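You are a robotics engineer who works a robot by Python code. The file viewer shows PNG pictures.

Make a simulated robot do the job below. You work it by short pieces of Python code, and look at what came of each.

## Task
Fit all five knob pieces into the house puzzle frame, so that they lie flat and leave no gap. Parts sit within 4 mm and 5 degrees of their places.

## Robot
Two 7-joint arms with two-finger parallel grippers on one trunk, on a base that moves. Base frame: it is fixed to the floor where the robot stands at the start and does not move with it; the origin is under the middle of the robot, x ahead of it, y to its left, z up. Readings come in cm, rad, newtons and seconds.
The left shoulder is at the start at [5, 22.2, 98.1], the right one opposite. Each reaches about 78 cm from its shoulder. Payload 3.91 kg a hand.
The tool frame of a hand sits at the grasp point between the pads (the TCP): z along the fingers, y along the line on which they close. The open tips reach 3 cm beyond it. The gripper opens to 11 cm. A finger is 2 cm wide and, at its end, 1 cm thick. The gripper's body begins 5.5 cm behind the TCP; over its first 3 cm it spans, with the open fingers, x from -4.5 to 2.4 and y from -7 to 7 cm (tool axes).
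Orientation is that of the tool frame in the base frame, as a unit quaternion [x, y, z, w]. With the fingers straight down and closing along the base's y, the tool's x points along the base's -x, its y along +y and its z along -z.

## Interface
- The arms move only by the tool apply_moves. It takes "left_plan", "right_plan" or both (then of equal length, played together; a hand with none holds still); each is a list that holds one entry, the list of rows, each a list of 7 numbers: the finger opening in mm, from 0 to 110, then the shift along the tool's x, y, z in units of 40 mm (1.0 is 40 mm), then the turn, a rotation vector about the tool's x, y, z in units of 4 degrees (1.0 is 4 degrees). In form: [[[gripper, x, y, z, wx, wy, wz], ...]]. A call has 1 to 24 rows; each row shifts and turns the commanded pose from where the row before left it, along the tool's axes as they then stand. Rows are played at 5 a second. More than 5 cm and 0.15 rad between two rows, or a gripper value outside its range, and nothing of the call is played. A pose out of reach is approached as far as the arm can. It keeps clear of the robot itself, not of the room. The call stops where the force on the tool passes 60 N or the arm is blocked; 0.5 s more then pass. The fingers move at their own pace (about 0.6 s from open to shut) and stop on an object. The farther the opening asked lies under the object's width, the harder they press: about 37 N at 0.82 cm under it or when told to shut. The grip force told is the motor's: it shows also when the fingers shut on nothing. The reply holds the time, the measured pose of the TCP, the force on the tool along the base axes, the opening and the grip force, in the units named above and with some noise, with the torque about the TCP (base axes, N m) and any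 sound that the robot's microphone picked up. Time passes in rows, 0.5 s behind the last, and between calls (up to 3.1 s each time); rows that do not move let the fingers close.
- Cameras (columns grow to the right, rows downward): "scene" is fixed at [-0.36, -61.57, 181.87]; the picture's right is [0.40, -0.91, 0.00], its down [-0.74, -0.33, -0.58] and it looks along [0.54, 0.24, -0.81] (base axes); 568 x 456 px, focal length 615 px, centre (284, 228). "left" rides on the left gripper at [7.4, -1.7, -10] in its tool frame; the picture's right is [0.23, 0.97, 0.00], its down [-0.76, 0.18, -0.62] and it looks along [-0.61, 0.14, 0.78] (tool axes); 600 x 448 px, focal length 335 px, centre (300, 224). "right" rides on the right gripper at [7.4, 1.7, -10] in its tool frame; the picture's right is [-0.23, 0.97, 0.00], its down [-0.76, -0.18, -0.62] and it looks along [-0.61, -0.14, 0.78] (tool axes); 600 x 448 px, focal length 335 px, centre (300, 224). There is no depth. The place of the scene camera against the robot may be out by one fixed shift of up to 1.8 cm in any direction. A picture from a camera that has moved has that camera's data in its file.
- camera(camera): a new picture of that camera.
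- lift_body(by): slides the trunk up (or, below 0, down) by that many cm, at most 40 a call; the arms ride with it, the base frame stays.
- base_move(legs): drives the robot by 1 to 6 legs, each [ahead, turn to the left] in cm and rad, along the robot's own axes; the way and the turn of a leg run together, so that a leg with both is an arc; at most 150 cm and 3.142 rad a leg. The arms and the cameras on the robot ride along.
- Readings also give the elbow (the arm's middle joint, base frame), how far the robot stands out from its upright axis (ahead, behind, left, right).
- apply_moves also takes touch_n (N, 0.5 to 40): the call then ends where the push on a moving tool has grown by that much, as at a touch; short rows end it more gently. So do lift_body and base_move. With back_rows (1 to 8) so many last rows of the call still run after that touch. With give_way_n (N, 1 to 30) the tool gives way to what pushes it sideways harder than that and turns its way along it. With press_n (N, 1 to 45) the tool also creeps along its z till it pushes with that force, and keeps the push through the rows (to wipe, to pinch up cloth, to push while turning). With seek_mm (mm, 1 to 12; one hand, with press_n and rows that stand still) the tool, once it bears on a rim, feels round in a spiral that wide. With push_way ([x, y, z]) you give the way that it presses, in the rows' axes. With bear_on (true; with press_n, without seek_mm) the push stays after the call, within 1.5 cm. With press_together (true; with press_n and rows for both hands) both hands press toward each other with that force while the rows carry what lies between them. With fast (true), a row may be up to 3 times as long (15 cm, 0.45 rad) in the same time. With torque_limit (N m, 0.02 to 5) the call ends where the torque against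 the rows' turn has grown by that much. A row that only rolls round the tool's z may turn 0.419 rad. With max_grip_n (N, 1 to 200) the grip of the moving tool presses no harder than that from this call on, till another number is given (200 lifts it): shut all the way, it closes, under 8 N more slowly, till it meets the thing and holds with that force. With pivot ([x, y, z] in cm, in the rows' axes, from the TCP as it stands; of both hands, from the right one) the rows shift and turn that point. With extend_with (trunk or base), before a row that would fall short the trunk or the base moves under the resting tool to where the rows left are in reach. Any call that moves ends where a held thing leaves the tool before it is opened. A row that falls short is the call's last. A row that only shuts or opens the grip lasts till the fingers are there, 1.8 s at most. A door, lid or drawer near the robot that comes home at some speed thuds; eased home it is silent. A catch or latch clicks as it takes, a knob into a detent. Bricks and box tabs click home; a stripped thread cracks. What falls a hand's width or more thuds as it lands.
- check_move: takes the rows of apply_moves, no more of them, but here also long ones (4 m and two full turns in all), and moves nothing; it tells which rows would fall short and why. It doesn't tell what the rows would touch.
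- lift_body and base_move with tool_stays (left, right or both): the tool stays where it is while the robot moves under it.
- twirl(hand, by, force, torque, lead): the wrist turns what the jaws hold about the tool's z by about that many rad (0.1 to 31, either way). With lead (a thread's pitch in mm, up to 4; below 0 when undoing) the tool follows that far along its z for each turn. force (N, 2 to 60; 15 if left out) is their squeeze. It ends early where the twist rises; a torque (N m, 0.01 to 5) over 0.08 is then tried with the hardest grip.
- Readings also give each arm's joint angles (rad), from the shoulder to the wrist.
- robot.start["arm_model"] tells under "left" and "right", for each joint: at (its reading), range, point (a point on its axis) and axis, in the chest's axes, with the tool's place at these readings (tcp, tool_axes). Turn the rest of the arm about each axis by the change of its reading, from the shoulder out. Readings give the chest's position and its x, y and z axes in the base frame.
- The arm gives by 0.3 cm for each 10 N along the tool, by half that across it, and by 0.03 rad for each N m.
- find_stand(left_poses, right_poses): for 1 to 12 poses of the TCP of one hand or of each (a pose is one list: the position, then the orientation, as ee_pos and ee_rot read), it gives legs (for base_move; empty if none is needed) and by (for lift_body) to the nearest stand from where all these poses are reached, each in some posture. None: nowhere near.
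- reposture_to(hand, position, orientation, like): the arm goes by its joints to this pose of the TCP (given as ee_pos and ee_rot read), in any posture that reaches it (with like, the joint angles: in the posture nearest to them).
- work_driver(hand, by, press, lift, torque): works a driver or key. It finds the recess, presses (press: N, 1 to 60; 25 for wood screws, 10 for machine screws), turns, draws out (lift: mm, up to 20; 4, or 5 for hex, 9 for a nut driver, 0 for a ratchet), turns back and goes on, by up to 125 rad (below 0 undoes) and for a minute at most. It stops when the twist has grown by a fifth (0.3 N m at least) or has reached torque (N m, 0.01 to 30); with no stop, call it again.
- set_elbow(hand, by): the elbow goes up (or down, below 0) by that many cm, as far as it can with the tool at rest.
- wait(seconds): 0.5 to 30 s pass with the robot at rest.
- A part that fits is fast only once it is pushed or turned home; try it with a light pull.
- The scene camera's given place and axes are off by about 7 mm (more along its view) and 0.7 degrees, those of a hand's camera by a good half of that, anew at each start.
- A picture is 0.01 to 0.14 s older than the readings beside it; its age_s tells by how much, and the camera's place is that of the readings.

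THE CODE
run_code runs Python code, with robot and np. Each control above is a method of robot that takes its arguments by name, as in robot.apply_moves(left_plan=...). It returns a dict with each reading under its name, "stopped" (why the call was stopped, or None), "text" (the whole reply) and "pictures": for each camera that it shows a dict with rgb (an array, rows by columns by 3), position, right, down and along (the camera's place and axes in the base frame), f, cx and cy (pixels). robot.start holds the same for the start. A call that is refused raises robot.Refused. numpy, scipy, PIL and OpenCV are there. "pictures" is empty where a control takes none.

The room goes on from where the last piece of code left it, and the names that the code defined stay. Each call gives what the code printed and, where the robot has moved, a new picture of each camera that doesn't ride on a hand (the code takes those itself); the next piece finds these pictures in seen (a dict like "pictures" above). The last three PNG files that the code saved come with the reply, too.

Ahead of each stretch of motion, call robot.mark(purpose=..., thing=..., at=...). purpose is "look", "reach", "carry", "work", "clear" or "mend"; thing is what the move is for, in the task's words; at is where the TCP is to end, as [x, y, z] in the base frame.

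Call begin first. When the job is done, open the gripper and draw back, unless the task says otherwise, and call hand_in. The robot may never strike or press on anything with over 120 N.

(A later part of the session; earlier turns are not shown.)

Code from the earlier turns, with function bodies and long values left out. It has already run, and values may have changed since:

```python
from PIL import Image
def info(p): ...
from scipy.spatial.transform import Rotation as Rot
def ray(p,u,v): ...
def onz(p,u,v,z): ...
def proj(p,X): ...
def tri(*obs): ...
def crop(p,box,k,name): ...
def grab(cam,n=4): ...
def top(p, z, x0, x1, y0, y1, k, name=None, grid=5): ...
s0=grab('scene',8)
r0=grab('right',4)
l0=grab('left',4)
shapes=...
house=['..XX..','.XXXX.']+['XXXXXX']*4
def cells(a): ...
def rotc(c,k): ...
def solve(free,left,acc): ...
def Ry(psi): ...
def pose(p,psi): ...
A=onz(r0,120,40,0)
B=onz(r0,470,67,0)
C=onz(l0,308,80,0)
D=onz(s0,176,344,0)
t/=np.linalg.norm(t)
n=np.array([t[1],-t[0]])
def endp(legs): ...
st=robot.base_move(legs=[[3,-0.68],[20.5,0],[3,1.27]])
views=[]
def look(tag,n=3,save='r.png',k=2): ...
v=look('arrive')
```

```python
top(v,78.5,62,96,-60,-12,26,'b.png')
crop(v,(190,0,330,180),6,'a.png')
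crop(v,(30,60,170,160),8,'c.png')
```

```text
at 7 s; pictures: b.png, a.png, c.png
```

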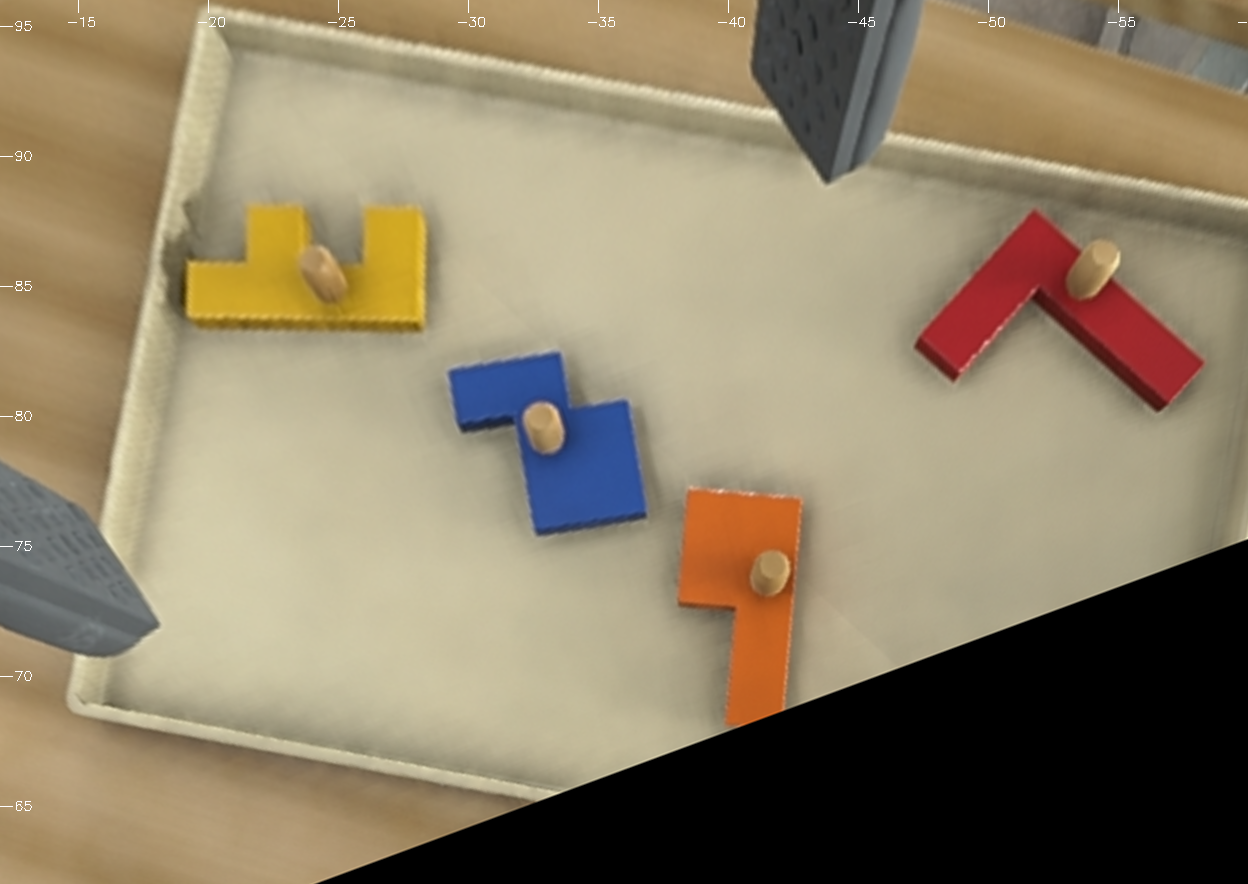

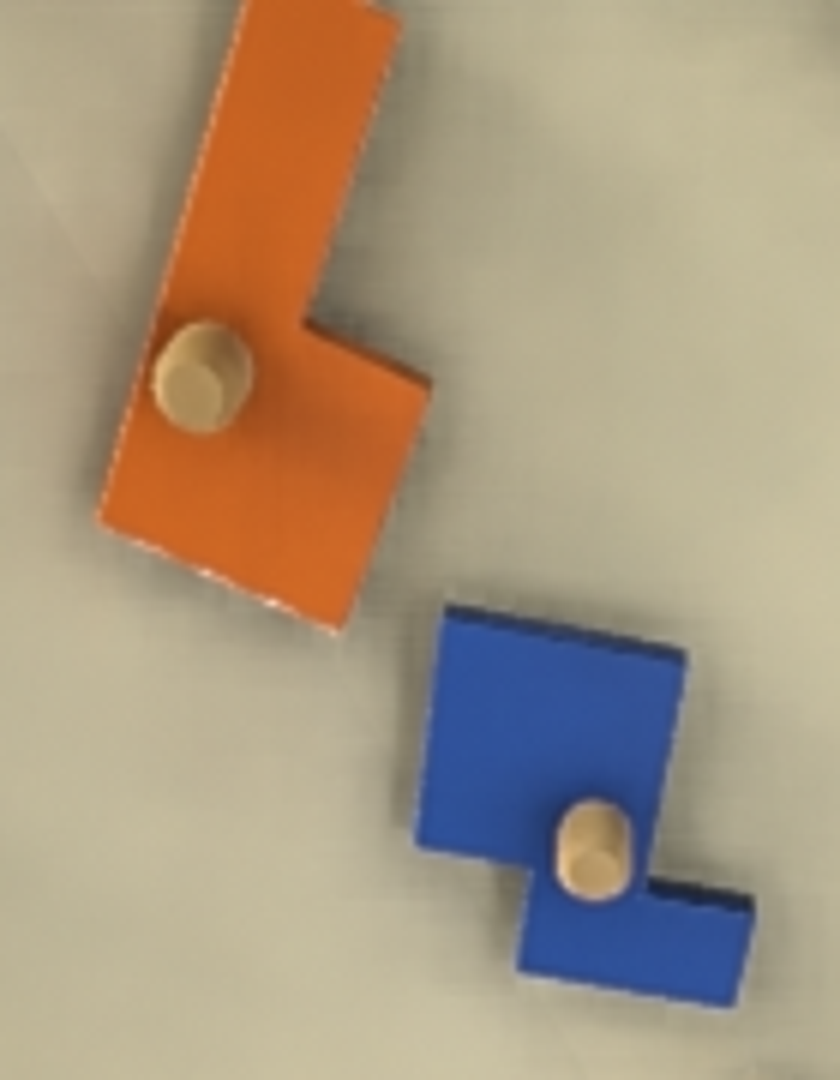

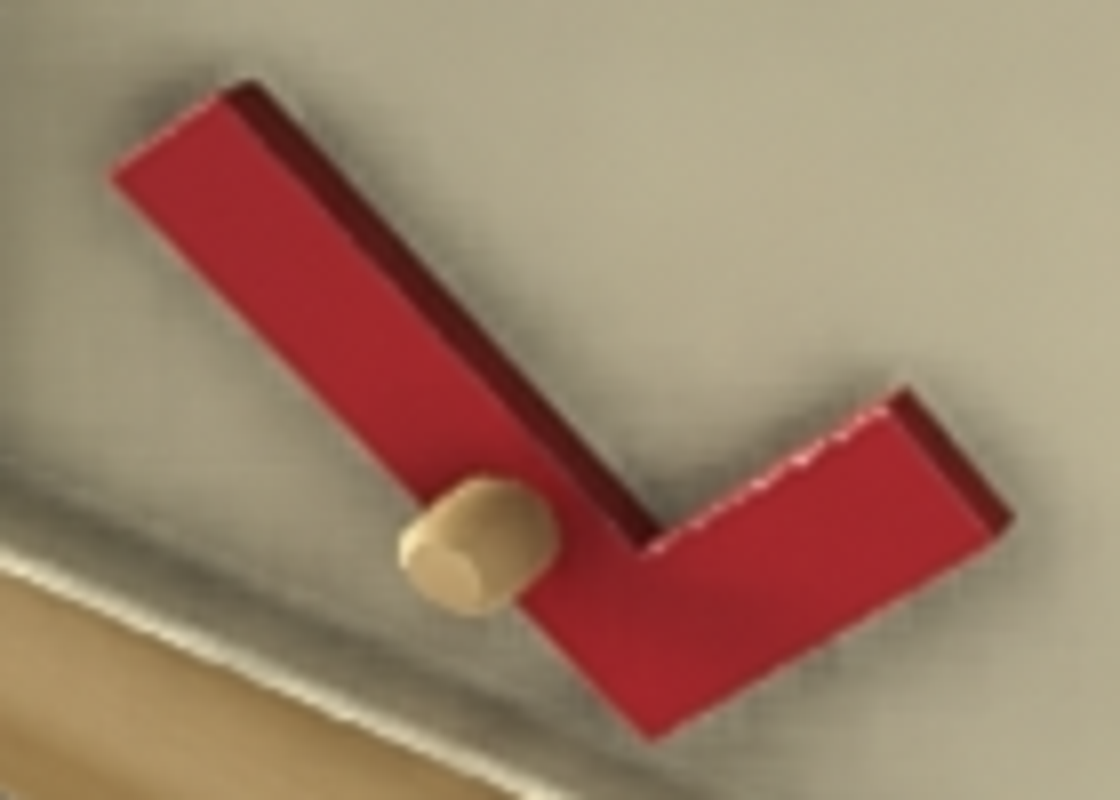

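```python
def cur():
    return np.array(st['right_ee_pos'],float), Rot.from_quat(st['right_ee_rot']).as_matrix()
def yaw_of(R): return np.degrees(np.arctan2(-R[1,0],-R[0,0]))
def rows_from(p0,Rm,poses,grips):
    rows=[]
    for (p,R),g in zip(poses,grips):
        d=Rm.T@(p-p0)/4.0; w=Rot.from_matrix(Rm.T@R).as_rotvec(degrees=True)/4.0
        rows.append([float(g)]+list(map(float,d))+list(map(float,w))); p0,Rm=p,R
    return rows
def ease(N,a=0.25):
    t=(np.arange(N)+.5)/N; vel=np.minimum(1,np.minimum(t,1-t)/a); s=np.cumsum(vel); return s/s[-1]
def plan(p1,psi1,g1,g0=None,up0=0,up1=0,vmax=3.5,nmin=3,psi0=None,rot=(0,1)):
    p0,Rm=cur(); p1=np.array(p1,float)
    if psi0 is None:
        psi0=yaw_of(Rm)
        if psi0>90: psi0-=360
    if g0 is None: g0=g1
    c0=p0+np.array([0,0,up0]) if up0 else p0+(p1-p0)/3
    c1=p1+np.array([0,0,up1]) if up1 else p1-(p1-p0)/3
    u=np.linspace(0,1,400)[:,None]
    Bz=(1-u)**3*p0+3*u*(1-u)**2*c0+3*u*u*(1-u)*c1+u**3*p1
    L=np.r_[0,np.cumsum(np.linalg.norm(np.diff(Bz,axis=0),axis=1))]+np.linspace(0,1e-6,400)
    for N in range(nmin,25):
        s=ease(N); ps=np.stack([np.interp(s*L[-1],L,Bz[:,i]) for i in range(3)],1)
        ys=psi0+(psi1-psi0)*np.clip((s-rot[0])/(rot[1]-rot[0]),0,1)
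        if np.max(np.diff(np.r_[0,s]))*L[-1]<=vmax and np.max(np.abs(np.diff(np.r_[psi0,ys])))<=8.3: break
    gs=g0+(g1-g0)*np.clip(s/0.7,0,1)
    return rows_from(p0,Rm,[(p,Ry(y)) for p,y in zip(ps,ys)],gs)
def brief(o):
    R=Rot.from_quat(o['right_ee_rot']).as_matrix()
    print('t',o['t'],'stopped',o['stopped'],'pos',o['right_ee_pos'],'yaw %.2f'%yaw_of(R),'z-axis',np.round(R[:2,2],4),'F',o['right_force'],'M',o['right_moment'],'w',o['right_width'],'gf',o['right_grip_force'],'\n  j',o['right_joint angles'],'elbow',o['right_elbow'],'chest',o['chest position'])
    for ln in o['text'].split('\n'):
        if not ln.startswith(('t:','left_','right_ee','right_force:','right_moment:','right_width','right_grip_force','right_joint','right_elbow','trunk','robot x','stands','chest')): print('  >>',ln)
def go(rows,**kw):
    global st
    st=robot.apply_moves(right_plan=[rows],**kw); brief(st); return st
rows=plan([73.3,-40.8,89],-65,36,g0=110,up1=4)
print(len(rows),robot.check_move(right_plan=[rows])['text'])
# whole tour
p0,Rm=cur()
tour=[([73.7,-41.5,82],-65),([49,-71,82],-79),([67,-51,82],-62),([54,-68,82],-80),([70,-60,88],-135),([85,-53.6,81],-191),([68,-57,88],-130),([49,-60,82],-75),([85,-24.7,81],10),([51,-63,82],-97),([79,-33,81],-55),([47,-66,82],-82)]
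print(robot.check_move(right_plan=[rows_from(p0,Rm,[(np.array(p,float),Ry(y)) for p,y in tour],[36]*len(tour))])['text'])
```

```text
16 every row is in reach
right hand would fall short: row 2, 3, 8, 9, 10, 11, 12 (row 2: joint 2, 6 at its end (1 is at the shoulder); short by 8.4 cm and 0.052 rad; another posture of the arm reaches the last pose; with extend_with the robot looks for a place from which the rows are in reach)
at 7 s; pictures: scene
```

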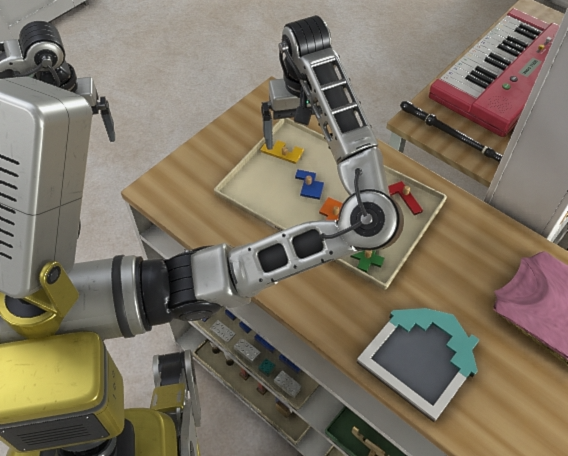

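```python
AM=robot.start['arm_model']['right']
Jat=np.array(AM['at']);Jr=np.array(AM['range']);Jp=np.array(AM['point']);Ja=np.array(AM['axis']);Ja/=np.linalg.norm(Ja,axis=1)[:,None]
def fk(q,cp=None,cR=None):
    if cp is None: cp=np.array(st['chest position'])
    if cR is None: cR=np.array(st['chest axes']).T
    R=cR.copy();t=cp.copy();pts=[];axs=[]
    for i in range(7):
        pts.append(R@Jp[i]+t);axs.append(R@Ja[i])
        Ri=Rot.from_rotvec(Ja[i]*(q[i]-Jat[i])).as_matrix()
        t=t+R@(Jp[i]-Ri@Jp[i]);R=R@Ri
    return R@np.array(AM['tcp'])+t,R@np.array(AM['tool_axes']).T,np.array(pts),np.array(axs)
print(fk(st['right_joint angles'])[0],st['right_ee_pos'])
def ik(q,p,R,cp=None,it=30,ns=0):
    q=np.array(q,float)
    for k in range(it):
        pp,RR,pts,axs=fk(q,cp)
        e=np.r_[(p-pp)/100,Rot.from_matrix(R@RR.T).as_rotvec()*.3]
        if np.linalg.norm(e)<1e-5: break
        J=np.vstack([np.cross(axs,pp-pts).T/100,axs.T*.3])
        dq=J.T@np.linalg.solve(J@J.T+1e-5*np.eye(6),e)
        lim=((q+dq<Jr[:,0])|(q+dq>Jr[:,1]))
        if lim.any():
            J[:,lim]=0; dq=J.T@np.linalg.solve(J@J.T+1e-4*np.eye(6),e)
        q=np.clip(q+np.clip(dq,-.2,.2),Jr[:,0],Jr[:,1])
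    return q,np.linalg.norm(e)*100
def simtour(q,tour,cp=None,show=True):
    p0,Rm,_,_=fk(q,cp); y0=yaw_of(Rm); worst=9;we=0
    for p,y in tour:
        p=np.array(p,float)
        for u in np.linspace(0,1,16)[1:]:
            q,e=ik(q,p0+(p-p0)*u,Ry(y0+(y-y0)*u),cp); worst=min(worst,np.min(np.minimum(q-Jr[:,0],Jr[:,1]-q)));we=max(we,e)
        p0,y0=p,y
        if show: print(p,y,np.round(q,2),'err %.1f'%e,'elbow',np.round(fk(q,cp)[2][3],0))
    return worst,we
q0=np.array(st['right_joint angles'])
print(simtour(q0,tour))
def swivel(q,dz,cp=None):
    p,R,pts,_=fk(q,cp); z1=pts[3][2]+dz
    for k in range(300):
        pp,RR,pts,axs=fk(q,cp)
        if abs(pts[3][2]-z1)<.3:break
        J=np.vstack([np.cross(axs,pp-pts).T/100,axs.T*.3]); nv=np.linalg.svd(J)[2][-1]
        g=np.cross(axs[:3],pts[3]-pts[:3])[:,2]@nv[:3]
        q,_=ik(q+nv*.02*np.sign(g*(z1-pts[3][2])),p,R,cp)
    return q
q1=swivel(q0,12);print(np.round(q1,2),fk(q1)[2][3]);print(simtour(q1,tour))
```

```text
[ 70.80737279 -34.63970045 103.7735216 ] [70.9, -34.78, 103.85]
[ 73.7 -41.5  82. ] -65 [ 0.71  1.94 -0.86  1.88 -1.34  1.38 -1.4 ] err 0.0 elbow [ 49. -56. 106.]
[ 49. -71.  82.] -79 [ 1.92  2.56 -1.31  1.53 -1.9   2.01 -2.28] err 7.3 elbow [ 29. -57.  90.]
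[ 67. -51.  82.] -62 [ 2.06  2.17 -1.68  1.95 -1.72  1.94 -1.71] err 0.0 elbow [ 41. -58.  91.]
[ 54. -68.  82.] -80 [ 1.94  2.54 -1.39  1.7  -1.85  1.99 -2.09] err 0.0 elbow [ 30. -57.  90.]
[ 70. -60.  88.] -135 [ 1.86  2.03 -1.38  1.53 -1.73  2.01 -0.76] err 0.0 elbow [ 44. -59.  95.]
[ 85.  -53.6  81. ] -191 [ 1.8   1.56 -1.73  1.04 -1.61  1.63  0.25] err 0.0 elbow [ 56. -53.  98.]
[ 68. -57.  88.] -130 [ 1.83  2.1  -1.37  1.7  -1.65  2.01 -0.72] err 0.0 elbow [ 42. -59.  95.]
[ 49. -60.  82.] -75 [ 1.86  2.55 -1.34  1.98 -1.65  2.01 -1.81] err 12.5 elbow [ 29. -57.  92.]
[ 85.  -24.7  81. ] 10 [ 1.86  1.15 -1.91  1.4  -1.44  1.52 -2.5 ] err 0.0 elbow [ 64. -44. 101.]
[ 51. -63.  82.] -97 [ 2.11  2.57 -1.31  1.96 -1.92  2.01 -1.74] err 4.1 elbow [ 30. -56.  86.]
[ 79. -33.  81.] -55 [ 2.01  1.5  -1.98  1.72 -1.53  1.6  -1.38] err 0.0 elbow [ 57. -52.  99.]
[ 47. -66.  82.] -82 [ 1.83  2.56 -1.32  1.68 -1.78  2.01 -2.04] err 16.1 elbow [ 28. -57.  92.]
(np.float64(0.0), np.float64(16.124410903198203))
[ 0.29  2.17  0.04  1.71 -0.93  1.81 -3.  ] [ 49.01650481 -51.7629262  114.77274546]
[ 73.7 -41.5  82. ] -65 [ 0.29  2.13 -0.69  1.88 -1.11  1.12 -1.5 ] err 0.0 elbow [ 50. -53. 113.]
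[ 49. -71.  82.] -79 [ 1.92  2.57 -1.31  1.53 -1.9   2.01 -2.28] err 7.2 elbow [ 29. -57.  90.]
[ 67. -51.  82.] -62 [ 2.06  2.17 -1.68  1.95 -1.72  1.94 -1.71] err 0.0 elbow [ 41. -58.  91.]
[ 54. -68.  82.] -80 [ 1.94  2.54 -1.39  1.7  -1.85  1.99 -2.09] err 0.0 elbow [ 30. -57.  90.]
[ 70. -60.  88.] -135 [ 1.86  2.03 -1.38  1.53 -1.73  2.01 -0.76] err 0.0 elbow [ 44. -59.  95.]
[ 85.  -53.6  81. ] -191 [ 1.8   1.56 -1.73  1.04 -1.61  1.63  0.25] err 0.0 elbow [ 56. -53.  98.]
[ 68. -57.  88.] -130 [ 1.83  2.1  -1.37  1.7  -1.65  2.01 -0.72] err 0.0 elbow [ 42. -59.  95.]
[ 49. -60.  82.] -75 [ 1.86  2.55 -1.34  1.98 -1.65  2.01 -1.81] err 12.5 elbow [ 29. -57.  92.]
[ 85.  -24.7  81. ] 10 [ 1.86  1.15 -1.91  1.4  -1.44  1.52 -2.5 ] err 0.0 elbow [ 64. -44. 101.]
[ 51. -63.  82.] -97 [ 2.11  2.57 -1.31  1.96 -1.92  2.01 -1.74] err 4.1 elbow [ 30. -56.  86.]
[ 79. -33.  81.] -55 [ 2.01  1.5  -1.98  1.72 -1.53  1.6  -1.38] err 0.0 elbow [ 57. -52.  99.]
[ 47. -66.  82.] -82 [ 1.83  2.56 -1.32  1.68 -1.78  2.01 -2.04] err 16.1 elbow [ 28. -57.  92.]
(np.float64(0.0), np.float64(16.124410903198356))
at 7 s; pictures: none, as the robot has not moved
```

```python
cp0=np.array(st['chest position'])
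for up in (8,12,16,20,24):
    q=q0.copy(); p,R,_,_=fk(q)
    for u in np.linspace(0,up,12): q,e=ik(q,p,R,cp0+[0,0,u])
    print('up',up,np.round(q,2),np.round(fk(q,cp0+[0,0,up])[2][3]))
    print(simtour(q,tour,cp0+[0,0,up],show=up in(12,20)))
```

```text
up 8 [ 0.54  1.7  -0.04  1.9  -1.28  2.   -2.78] [ 54. -54. 110.]
(np.float64(0.008297115949438716), np.float64(0.000901322852600372))
up 12 [ 0.72  1.78 -0.39  1.97 -1.29  1.81 -2.82] [ 52. -55. 115.]
[ 73.7 -41.5  82. ] -65 [ 0.52  1.81 -1.02  1.84 -1.48  1.05 -1.35] err 0.0 elbow [ 53. -55. 115.]
[ 49. -71.  82.] -79 [ 1.    2.44 -2.07  1.6  -0.96  0.76 -2.41] err 0.0 elbow [ 34. -57. 121.]
[ 67. -51.  82.] -62 [ 0.55  2.09 -1.37  1.91 -1.28  0.76 -1.73] err 0.0 elbow [ 47. -56. 121.]
[ 54. -68.  82.] -80 [ 0.88  2.35 -1.96  1.66 -0.95  0.72 -2.24] err 0.0 elbow [ 37. -57. 122.]
[ 70. -60.  88.] -135 [ 0.34  2.18 -1.29  1.57 -0.78  0.86 -1.01] err 0.0 elbow [ 48. -54. 125.]
[ 85.  -53.6  81. ] -191 [-0.9   1.78  0.17  0.96 -0.98  1.08  0.13] err 0.0 elbow [ 59. -50. 113.]
[ 68. -57.  88.] -130 [ 0.36  2.24 -1.3   1.74 -0.86  0.8  -0.98] err 0.0 elbow [ 47. -53. 126.]
[ 49. -60.  82.] -75 [ 0.77  2.49 -1.99  2.06 -1.19  0.51 -2.06] err 0.0 elbow [ 35. -55. 126.]
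[ 85.  -24.7  81. ] 10 [ 0.86  1.03 -0.83  1.34 -1.93  1.59 -2.56] err 0.0 elbow [ 63. -43. 100.]
[ 51. -63.  82.] -97 [ 0.69  2.41 -1.97  1.92 -0.93  0.51 -1.89] err 0.0 elbow [ 38. -55. 126.]
[ 79. -33.  81.] -55 [ 0.2   1.26 -0.25  1.66 -1.88  1.56 -1.44] err 0.0 elbow [ 57. -51. 101.]
[ 47. -66.  82.] -82 [ 0.8   2.48 -2.09  1.85 -0.89  0.55 -2.33] err 0.0 elbow [ 35. -55. 125.]
(np.float64(0.07276876749738825), np.float64(10.573301870874381))
up 16 [ 0.73  1.83 -0.56  2.03 -1.32  1.65 -2.84] [ 51. -56. 120.]
(np.float64(0.21629564642680021), np.float64(0.0009678822023949304))
up 20 [ 0.7   1.85 -0.68  2.06 -1.37  1.51 -2.84] [ 51. -56. 124.]
[ 73.7 -41.5  82. ] -65 [ 0.46  1.64 -1.12  1.71 -1.6   0.91 -1.32] err 0.0 elbow [ 55. -54. 119.]
[ 49. -71.  82.] -79 [ 1.07  2.22 -2.35  1.48 -0.76  0.54 -2.54] err 0.0 elbow [ 38. -59. 125.]
[ 67. -51.  82.] -62 [ 0.35  1.89 -1.37  1.78 -1.34  0.55 -1.67] err 0.0 elbow [ 52. -55. 125.]
[ 54. -68.  82.] -80 [ 0.88  2.1  -2.2   1.54 -0.71  0.48 -2.4 ] err 0.0 elbow [ 43. -58. 126.]
[ 70. -60.  88.] -135 [ 0.17  2.01 -1.3   1.5  -0.71  0.66 -1.06] err 0.0 elbow [ 52. -54. 129.]
[ 85.  -53.6  81. ] -191 [ 0.35  1.23 -0.47  0.77 -1.73  1.28  0.13] err 0.0 elbow [ 58. -50. 109.]
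[ 68. -57.  88.] -130 [ 0.1   2.07 -1.28  1.68 -0.73  0.55 -1.06] err 0.0 elbow [ 52. -53. 131.]
[ 49. -60.  82.] -75 [ 0.65  2.15 -2.15  1.94 -1.01  0.17 -2.12] err 0.0 elbow [ 44. -57. 129.]
[ 85.  -24.7  81. ] 10 [-1.15  2.57 -0.15  1.41 -0.47  0.4  -2.9 ] err 9.5 elbow [ 67. -31. 126.]
[ 51. -63.  82.] -97 [ 0.49  2.07 -2.07  1.8  -0.22  0.21 -2.45] err 0.0 elbow [ 47. -56. 129.]
[ 79. -33.  81.] -55 [-1.13  2.43 -0.17  1.53 -0.33  0.39 -2.01] err 0.0 elbow [ 66. -35. 126.]
[ 47. -66.  82.] -82 [ 0.77  2.16 -2.31  1.73 -0.4   0.28 -2.7 ] err 0.0 elbow [ 42. -57. 128.]
(np.float64(0.0), np.float64(9.50243112616756))
up 24 [ 0.66  1.83 -0.78  2.07 -1.44  1.38 -2.83] [ 52. -56. 128.]
(np.float64(0.0014703733749046322), np.float64(17.09372062540106))
at 7 s; pictures: none, as the robot has not moved
```

```python
robot.mark(purpose='reach',thing='orange knob piece',at=[70.9,-34.8,103.9])
st=robot.lift_body(by=16,tool_stays='right'); brief(st)
def chk(tour,g=36):
    p0,Rm=cur()
    return robot.check_move(right_plan=[rows_from(p0,Rm,[(np.array(p,float),Ry(y)) for p,y in tour],[g]*len(tour))])['text']
print(chk(tour))
v=look('lifted',save=None)
```

```text
t 10.8 stopped None pos [70.89, -34.75, 103.82] yaw 33.46 z-axis [0. 0.] F [0.6, -0.7, 0.2] M [-0.01, 0.0, -0.01] w 10.98 gf 0.1 
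  j [0.723, 1.833, -0.552, 2.023, -1.312, 1.651, -2.836] elbow [51.11, -55.9, 120.12] chest [21.4, -14.07, 113.79]
every row is in reach
at 11 s; pictures: scene
```

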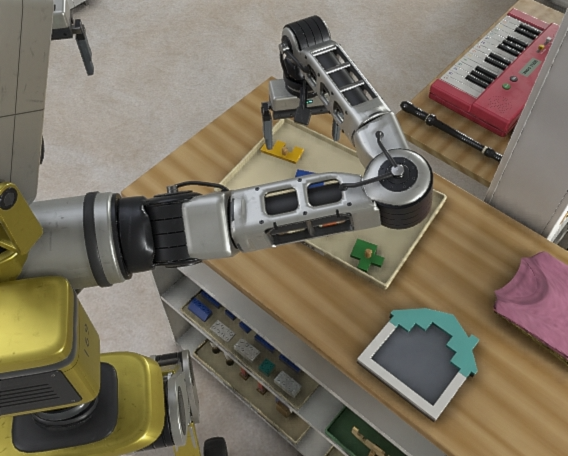

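```python
robot.mark(purpose='reach',thing='orange knob piece',at=[73.6,-41.3,88])
rows=plan([73.6,-41.3,88],-62,36,g0=110,up1=4)
go(rows)
v=look('hover_orange')
print(info(v))
```

```text
t 14.5 stopped None pos [73.57, -41.28, 87.93] yaw -62.01 z-axis [-0.0065 -0.0031] F [-0.3, -0.4, 0.2] M [-0.01, -0.01, 0.01] w 3.6 gf 0.0 
  j [0.517, 1.845, -0.969, 1.861, -1.447, 1.096, -1.407] elbow [51.95, -55.2, 119.94] chest [21.4, -14.07, 113.8]
  >> right joints allow a turn about the tool's z of: [4.363, -1.571]
{'position': array([ 71.69      , -34.09      ,  98.08333333]), 'right': array([ 0.96633333,  0.25723333, -0.00566667]), 'down': array([ 0.2045    , -0.75506667,  0.623     ]), 'along': array([ 0.15593333, -0.6031    , -0.78226667]), 'f': 335.2, 'cx': 300.0, 'cy': 224.0, 'age_s': 0.012, 'rgb': (448, 600, 3), 'tag': 'hover_orange', 'ee': array([ 73.57, -41.28,  87.93]), 'q': array([ 0.515,  0.857, -0.003, -0.002]), 'w': 3.6}
at 15 s; pictures: scene, r.png
```

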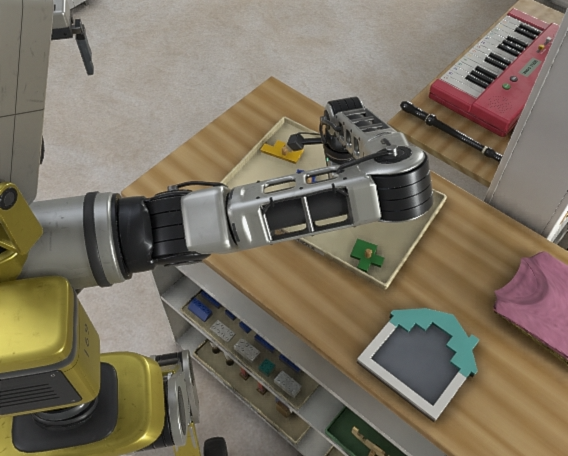

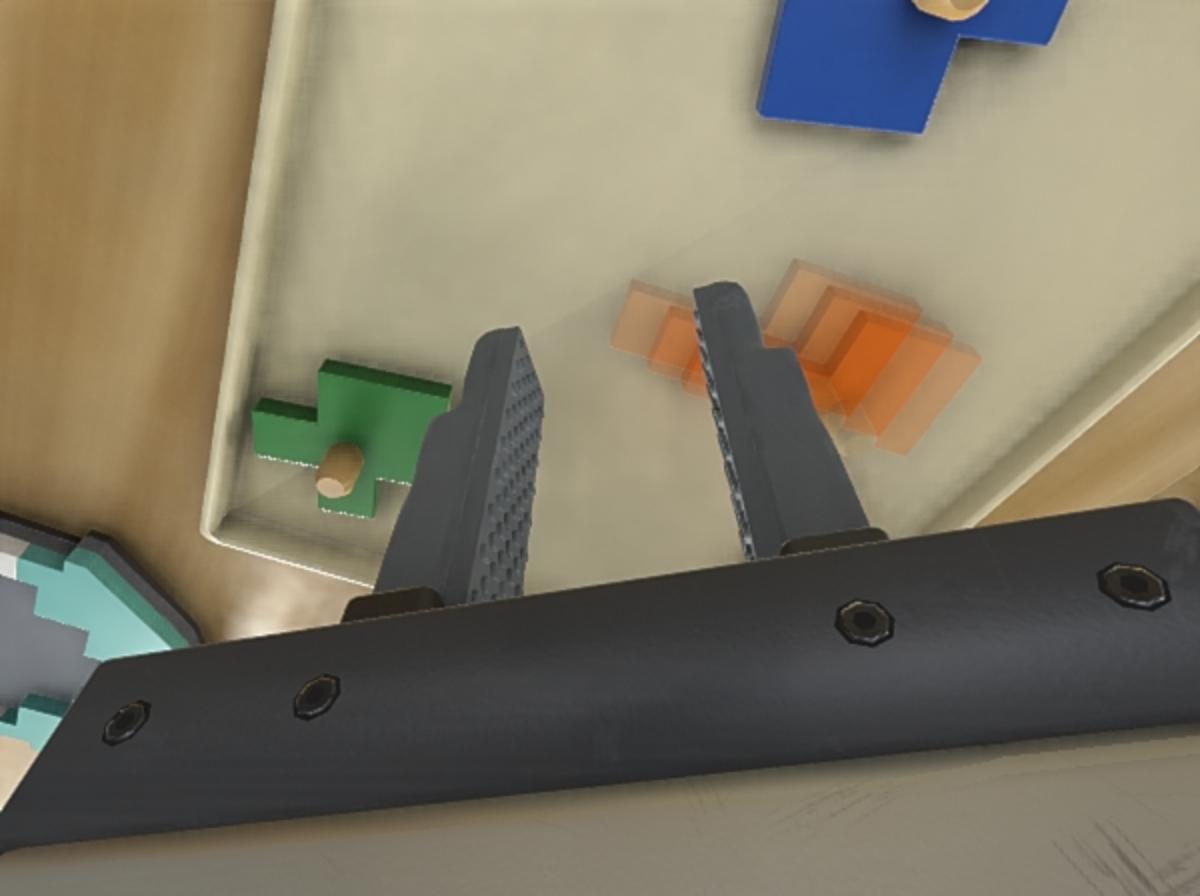

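```python
views.pop()
ps=[robot.camera(camera='right')['pictures']['right'] for _ in range(4)]
for p in ps: print(info(p))
Image.fromarray(np.vstack([np.hstack([ps[0]['rgb'],ps[1]['rgb']]),np.hstack([ps[2]['rgb'],ps[3]['rgb']])])).save('a.png')
top(ps[3],78.5,60,92,-62,-25,26,'b.png')
```

```text
{'position': array([ 71.69, -34.09,  98.09]), 'right': array([ 0.9663,  0.2574, -0.0057]), 'down': array([ 0.2046, -0.7551,  0.6229]), 'along': array([ 0.156 , -0.603 , -0.7823]), 'f': 335.2, 'cx': 300.0, 'cy': 224.0, 'age_s': 0.012, 'rgb': (448, 600, 3)}
{'position': array([ 71.69, -34.09,  98.09]), 'right': array([ 0.9663,  0.2574, -0.0057]), 'down': array([ 0.2046, -0.7551,  0.6229]), 'along': array([ 0.156 , -0.603 , -0.7823]), 'f': 335.2, 'cx': 300.0, 'cy': 224.0, 'age_s': 0.012, 'rgb': (448, 600, 3)}
{'position': array([ 71.69, -34.09,  98.09]), 'right': array([ 0.9663,  0.2574, -0.0057]), 'down': array([ 0.2046, -0.7551,  0.6229]), 'along': array([ 0.156 , -0.603 , -0.7823]), 'f': 335.2, 'cx': 300.0, 'cy': 224.0, 'age_s': 0.012, 'rgb': (448, 600, 3)}
{'position': array([ 71.69, -34.09,  98.09]), 'right': array([ 0.9663,  0.2574, -0.0057]), 'down': array([ 0.2046, -0.7551,  0.6229]), 'along': array([ 0.156 , -0.603 , -0.7823]), 'f': 335.2, 'cx': 300.0, 'cy': 224.0, 'age_s': 0.012, 'rgb': (448, 600, 3)}
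at 15 s; pictures: a.png, b.png
```

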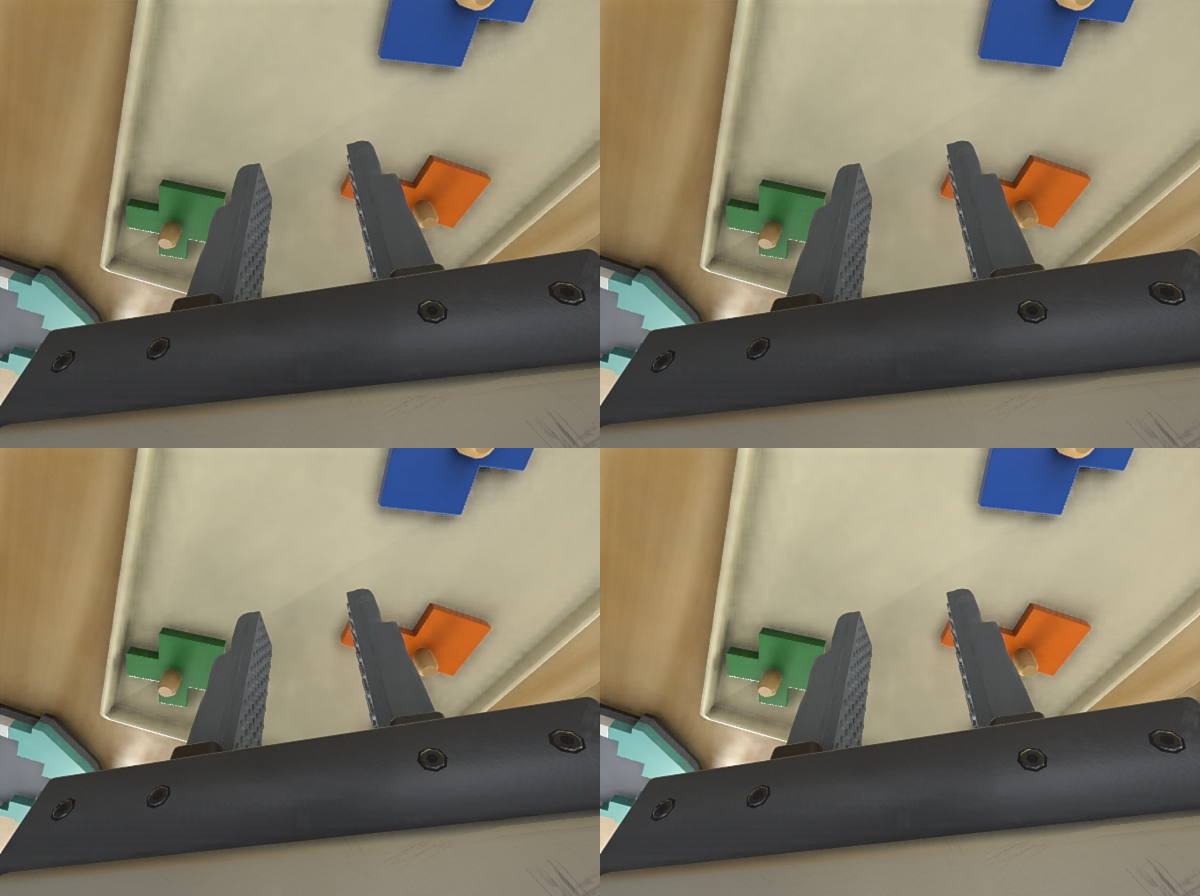

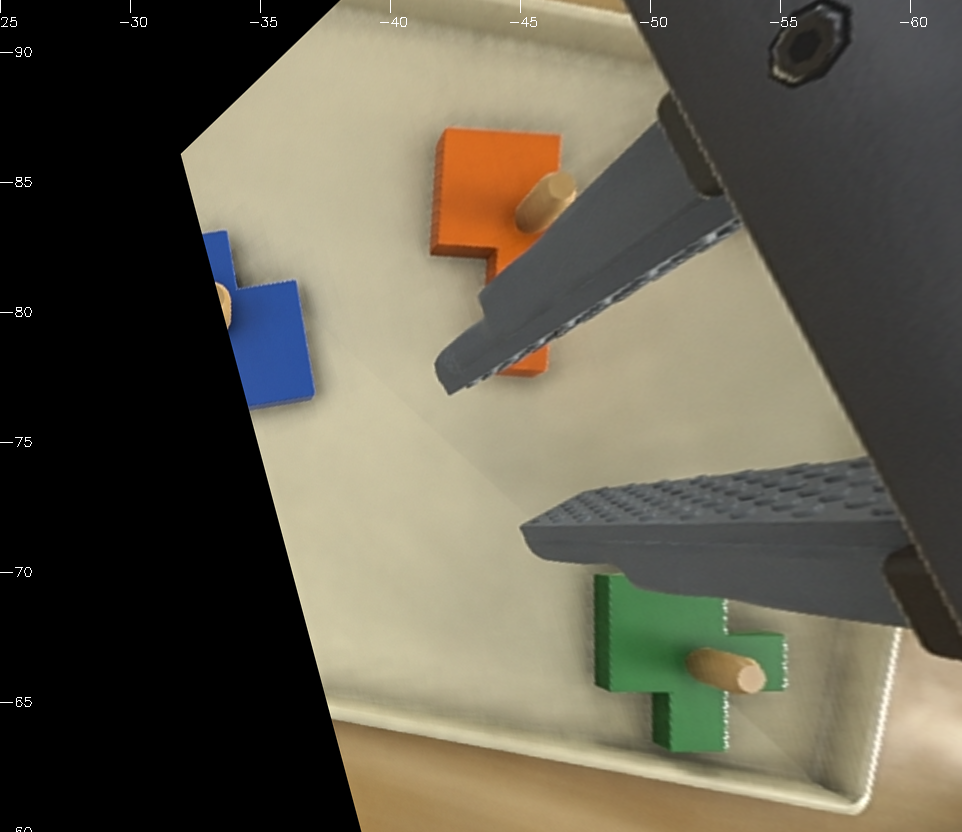

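```python
from scipy.optimize import least_squares
from scipy import ndimage as ndi
v=look('hover1',save=None)
knobcell={'yellow':(1,2),'blue':(1,1),'orange':(1,1),'green':(1,1),'red':(0,1)}
def outline(cs):
    # cs: cell centres (x,y) in cell units -> CCW polygon
    E=set()
    for x,y in cs:
        c=[(x-.5,y-.5),(x+.5,y-.5),(x+.5,y+.5),(x-.5,y+.5)]
        for a,b in zip(c,c[1:]+c[:1]):
            if (b,a) in E:E.remove((b,a))
            else:E.add((a,b))
    nx=dict(E);a=min(nx);P=[a]
    while nx[P[-1]]!=a:P.append(nx[P[-1]])
    P=np.array(P);d0=P-np.roll(P,1,0);d1=np.roll(P,-1,0)-P
    P=P[np.abs(d0[:,0]*d1[:,1]-d0[:,1]*d1[:,0])>.1]
    d0=P-np.roll(P,1,0);d1=np.roll(P,-1,0)-P
    d0/=np.linalg.norm(d0,axis=1)[:,None];d1/=np.linalg.norm(d1,axis=1)[:,None]
    N=np.c_[d0[:,1]+d1[:,1],-d0[:,0]-d1[:,0]]
    return P,N
OUT={k:outline([(-(i-knobcell[k][0]),-(j-knobcell[k][1])) for i,j in cells(a)]) for k,a in shapes.items()}
OUT['frame']=outline([(2.5-i,2.5-j) for i,j in cells(house)])
goalcell={'green':(1,3),'orange':(3,5),'blue':(4,3),'yellow':(3,1),'red':(4,0)}
goalrot={'green':0,'orange':0,'blue':0,'yellow':-90,'red':90}
# nominal mount
def camR(p):
    M=np.c_[p['right'],p['down'],p['along']];U,_,Vt=np.linalg.svd(M);return U@Vt
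ms=[Rot.from_quat(p['q']).as_matrix().T@camR(p) for p in views]+[Rot.from_quat(robot.start['right_ee_rot']).as_matrix().T@camR(r0)]
Mn=Rot.from_matrix(ms).mean().as_matrix(); print(np.round(Mn,4))
for p in views: print(Rot.from_quat(p['q']).as_matrix().T@(p['position']-p['ee']))
tn=np.array([7.4,1.7,-10.])
def toolpose(p):
    R=camR(p)@Mn.T; return p['position']-R@tn,R
def projtool(Xt,m=np.zeros(6)):
    Xc=(np.asarray(Xt,float)-tn-m[:3])@(Rot.from_rotvec(m[3:6]).as_matrix()@Mn)
    return np.stack([300+335.2*Xc[...,0]/Xc[...,2],224+335.2*Xc[...,1]/Xc[...,2]],-1)
for w in (1.8,5.49):
    print(np.round(projtool([[x,y,3] for y in(-w,w) for x in (1,-1)]),1).tolist())
crop(v,(220,125,400,235),7,'a.png')
im=Image.new('RGB',(1200,600));im.paste(Image.fromarray(views[0]['rgb']).crop((150,170,210,230)).resize((600,600),Image.BICUBIC),(0,0));im.paste(Image.fromarray(views[0]['rgb']).crop((425,110,485,170)).resize((600,600),Image.BICUBIC),(600,0));im.save('b.png')
crop(v,(115,165,235,270),9,'c.png')
```

```text
[[-2.277e-01 -7.616e-01 -6.068e-01]
 [ 9.737e-01 -1.783e-01 -1.416e-01]
 [-3.000e-04 -6.231e-01  7.822e-01]]
[  7.43419683   1.70138694 -10.11      ]
[  7.439711     1.69304464 -10.11      ]
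[  7.23462022   1.64155386 -10.1696446 ]
[[254.9, 164.1], [268.1, 201.1], [337.0, 146.6], [344.1, 186.2]]
[[176.6, 180.8], [195.1, 215.3], [427.6, 127.2], [427.4, 169.9]]
at 15 s; pictures: a.png, b.png, c.png
```

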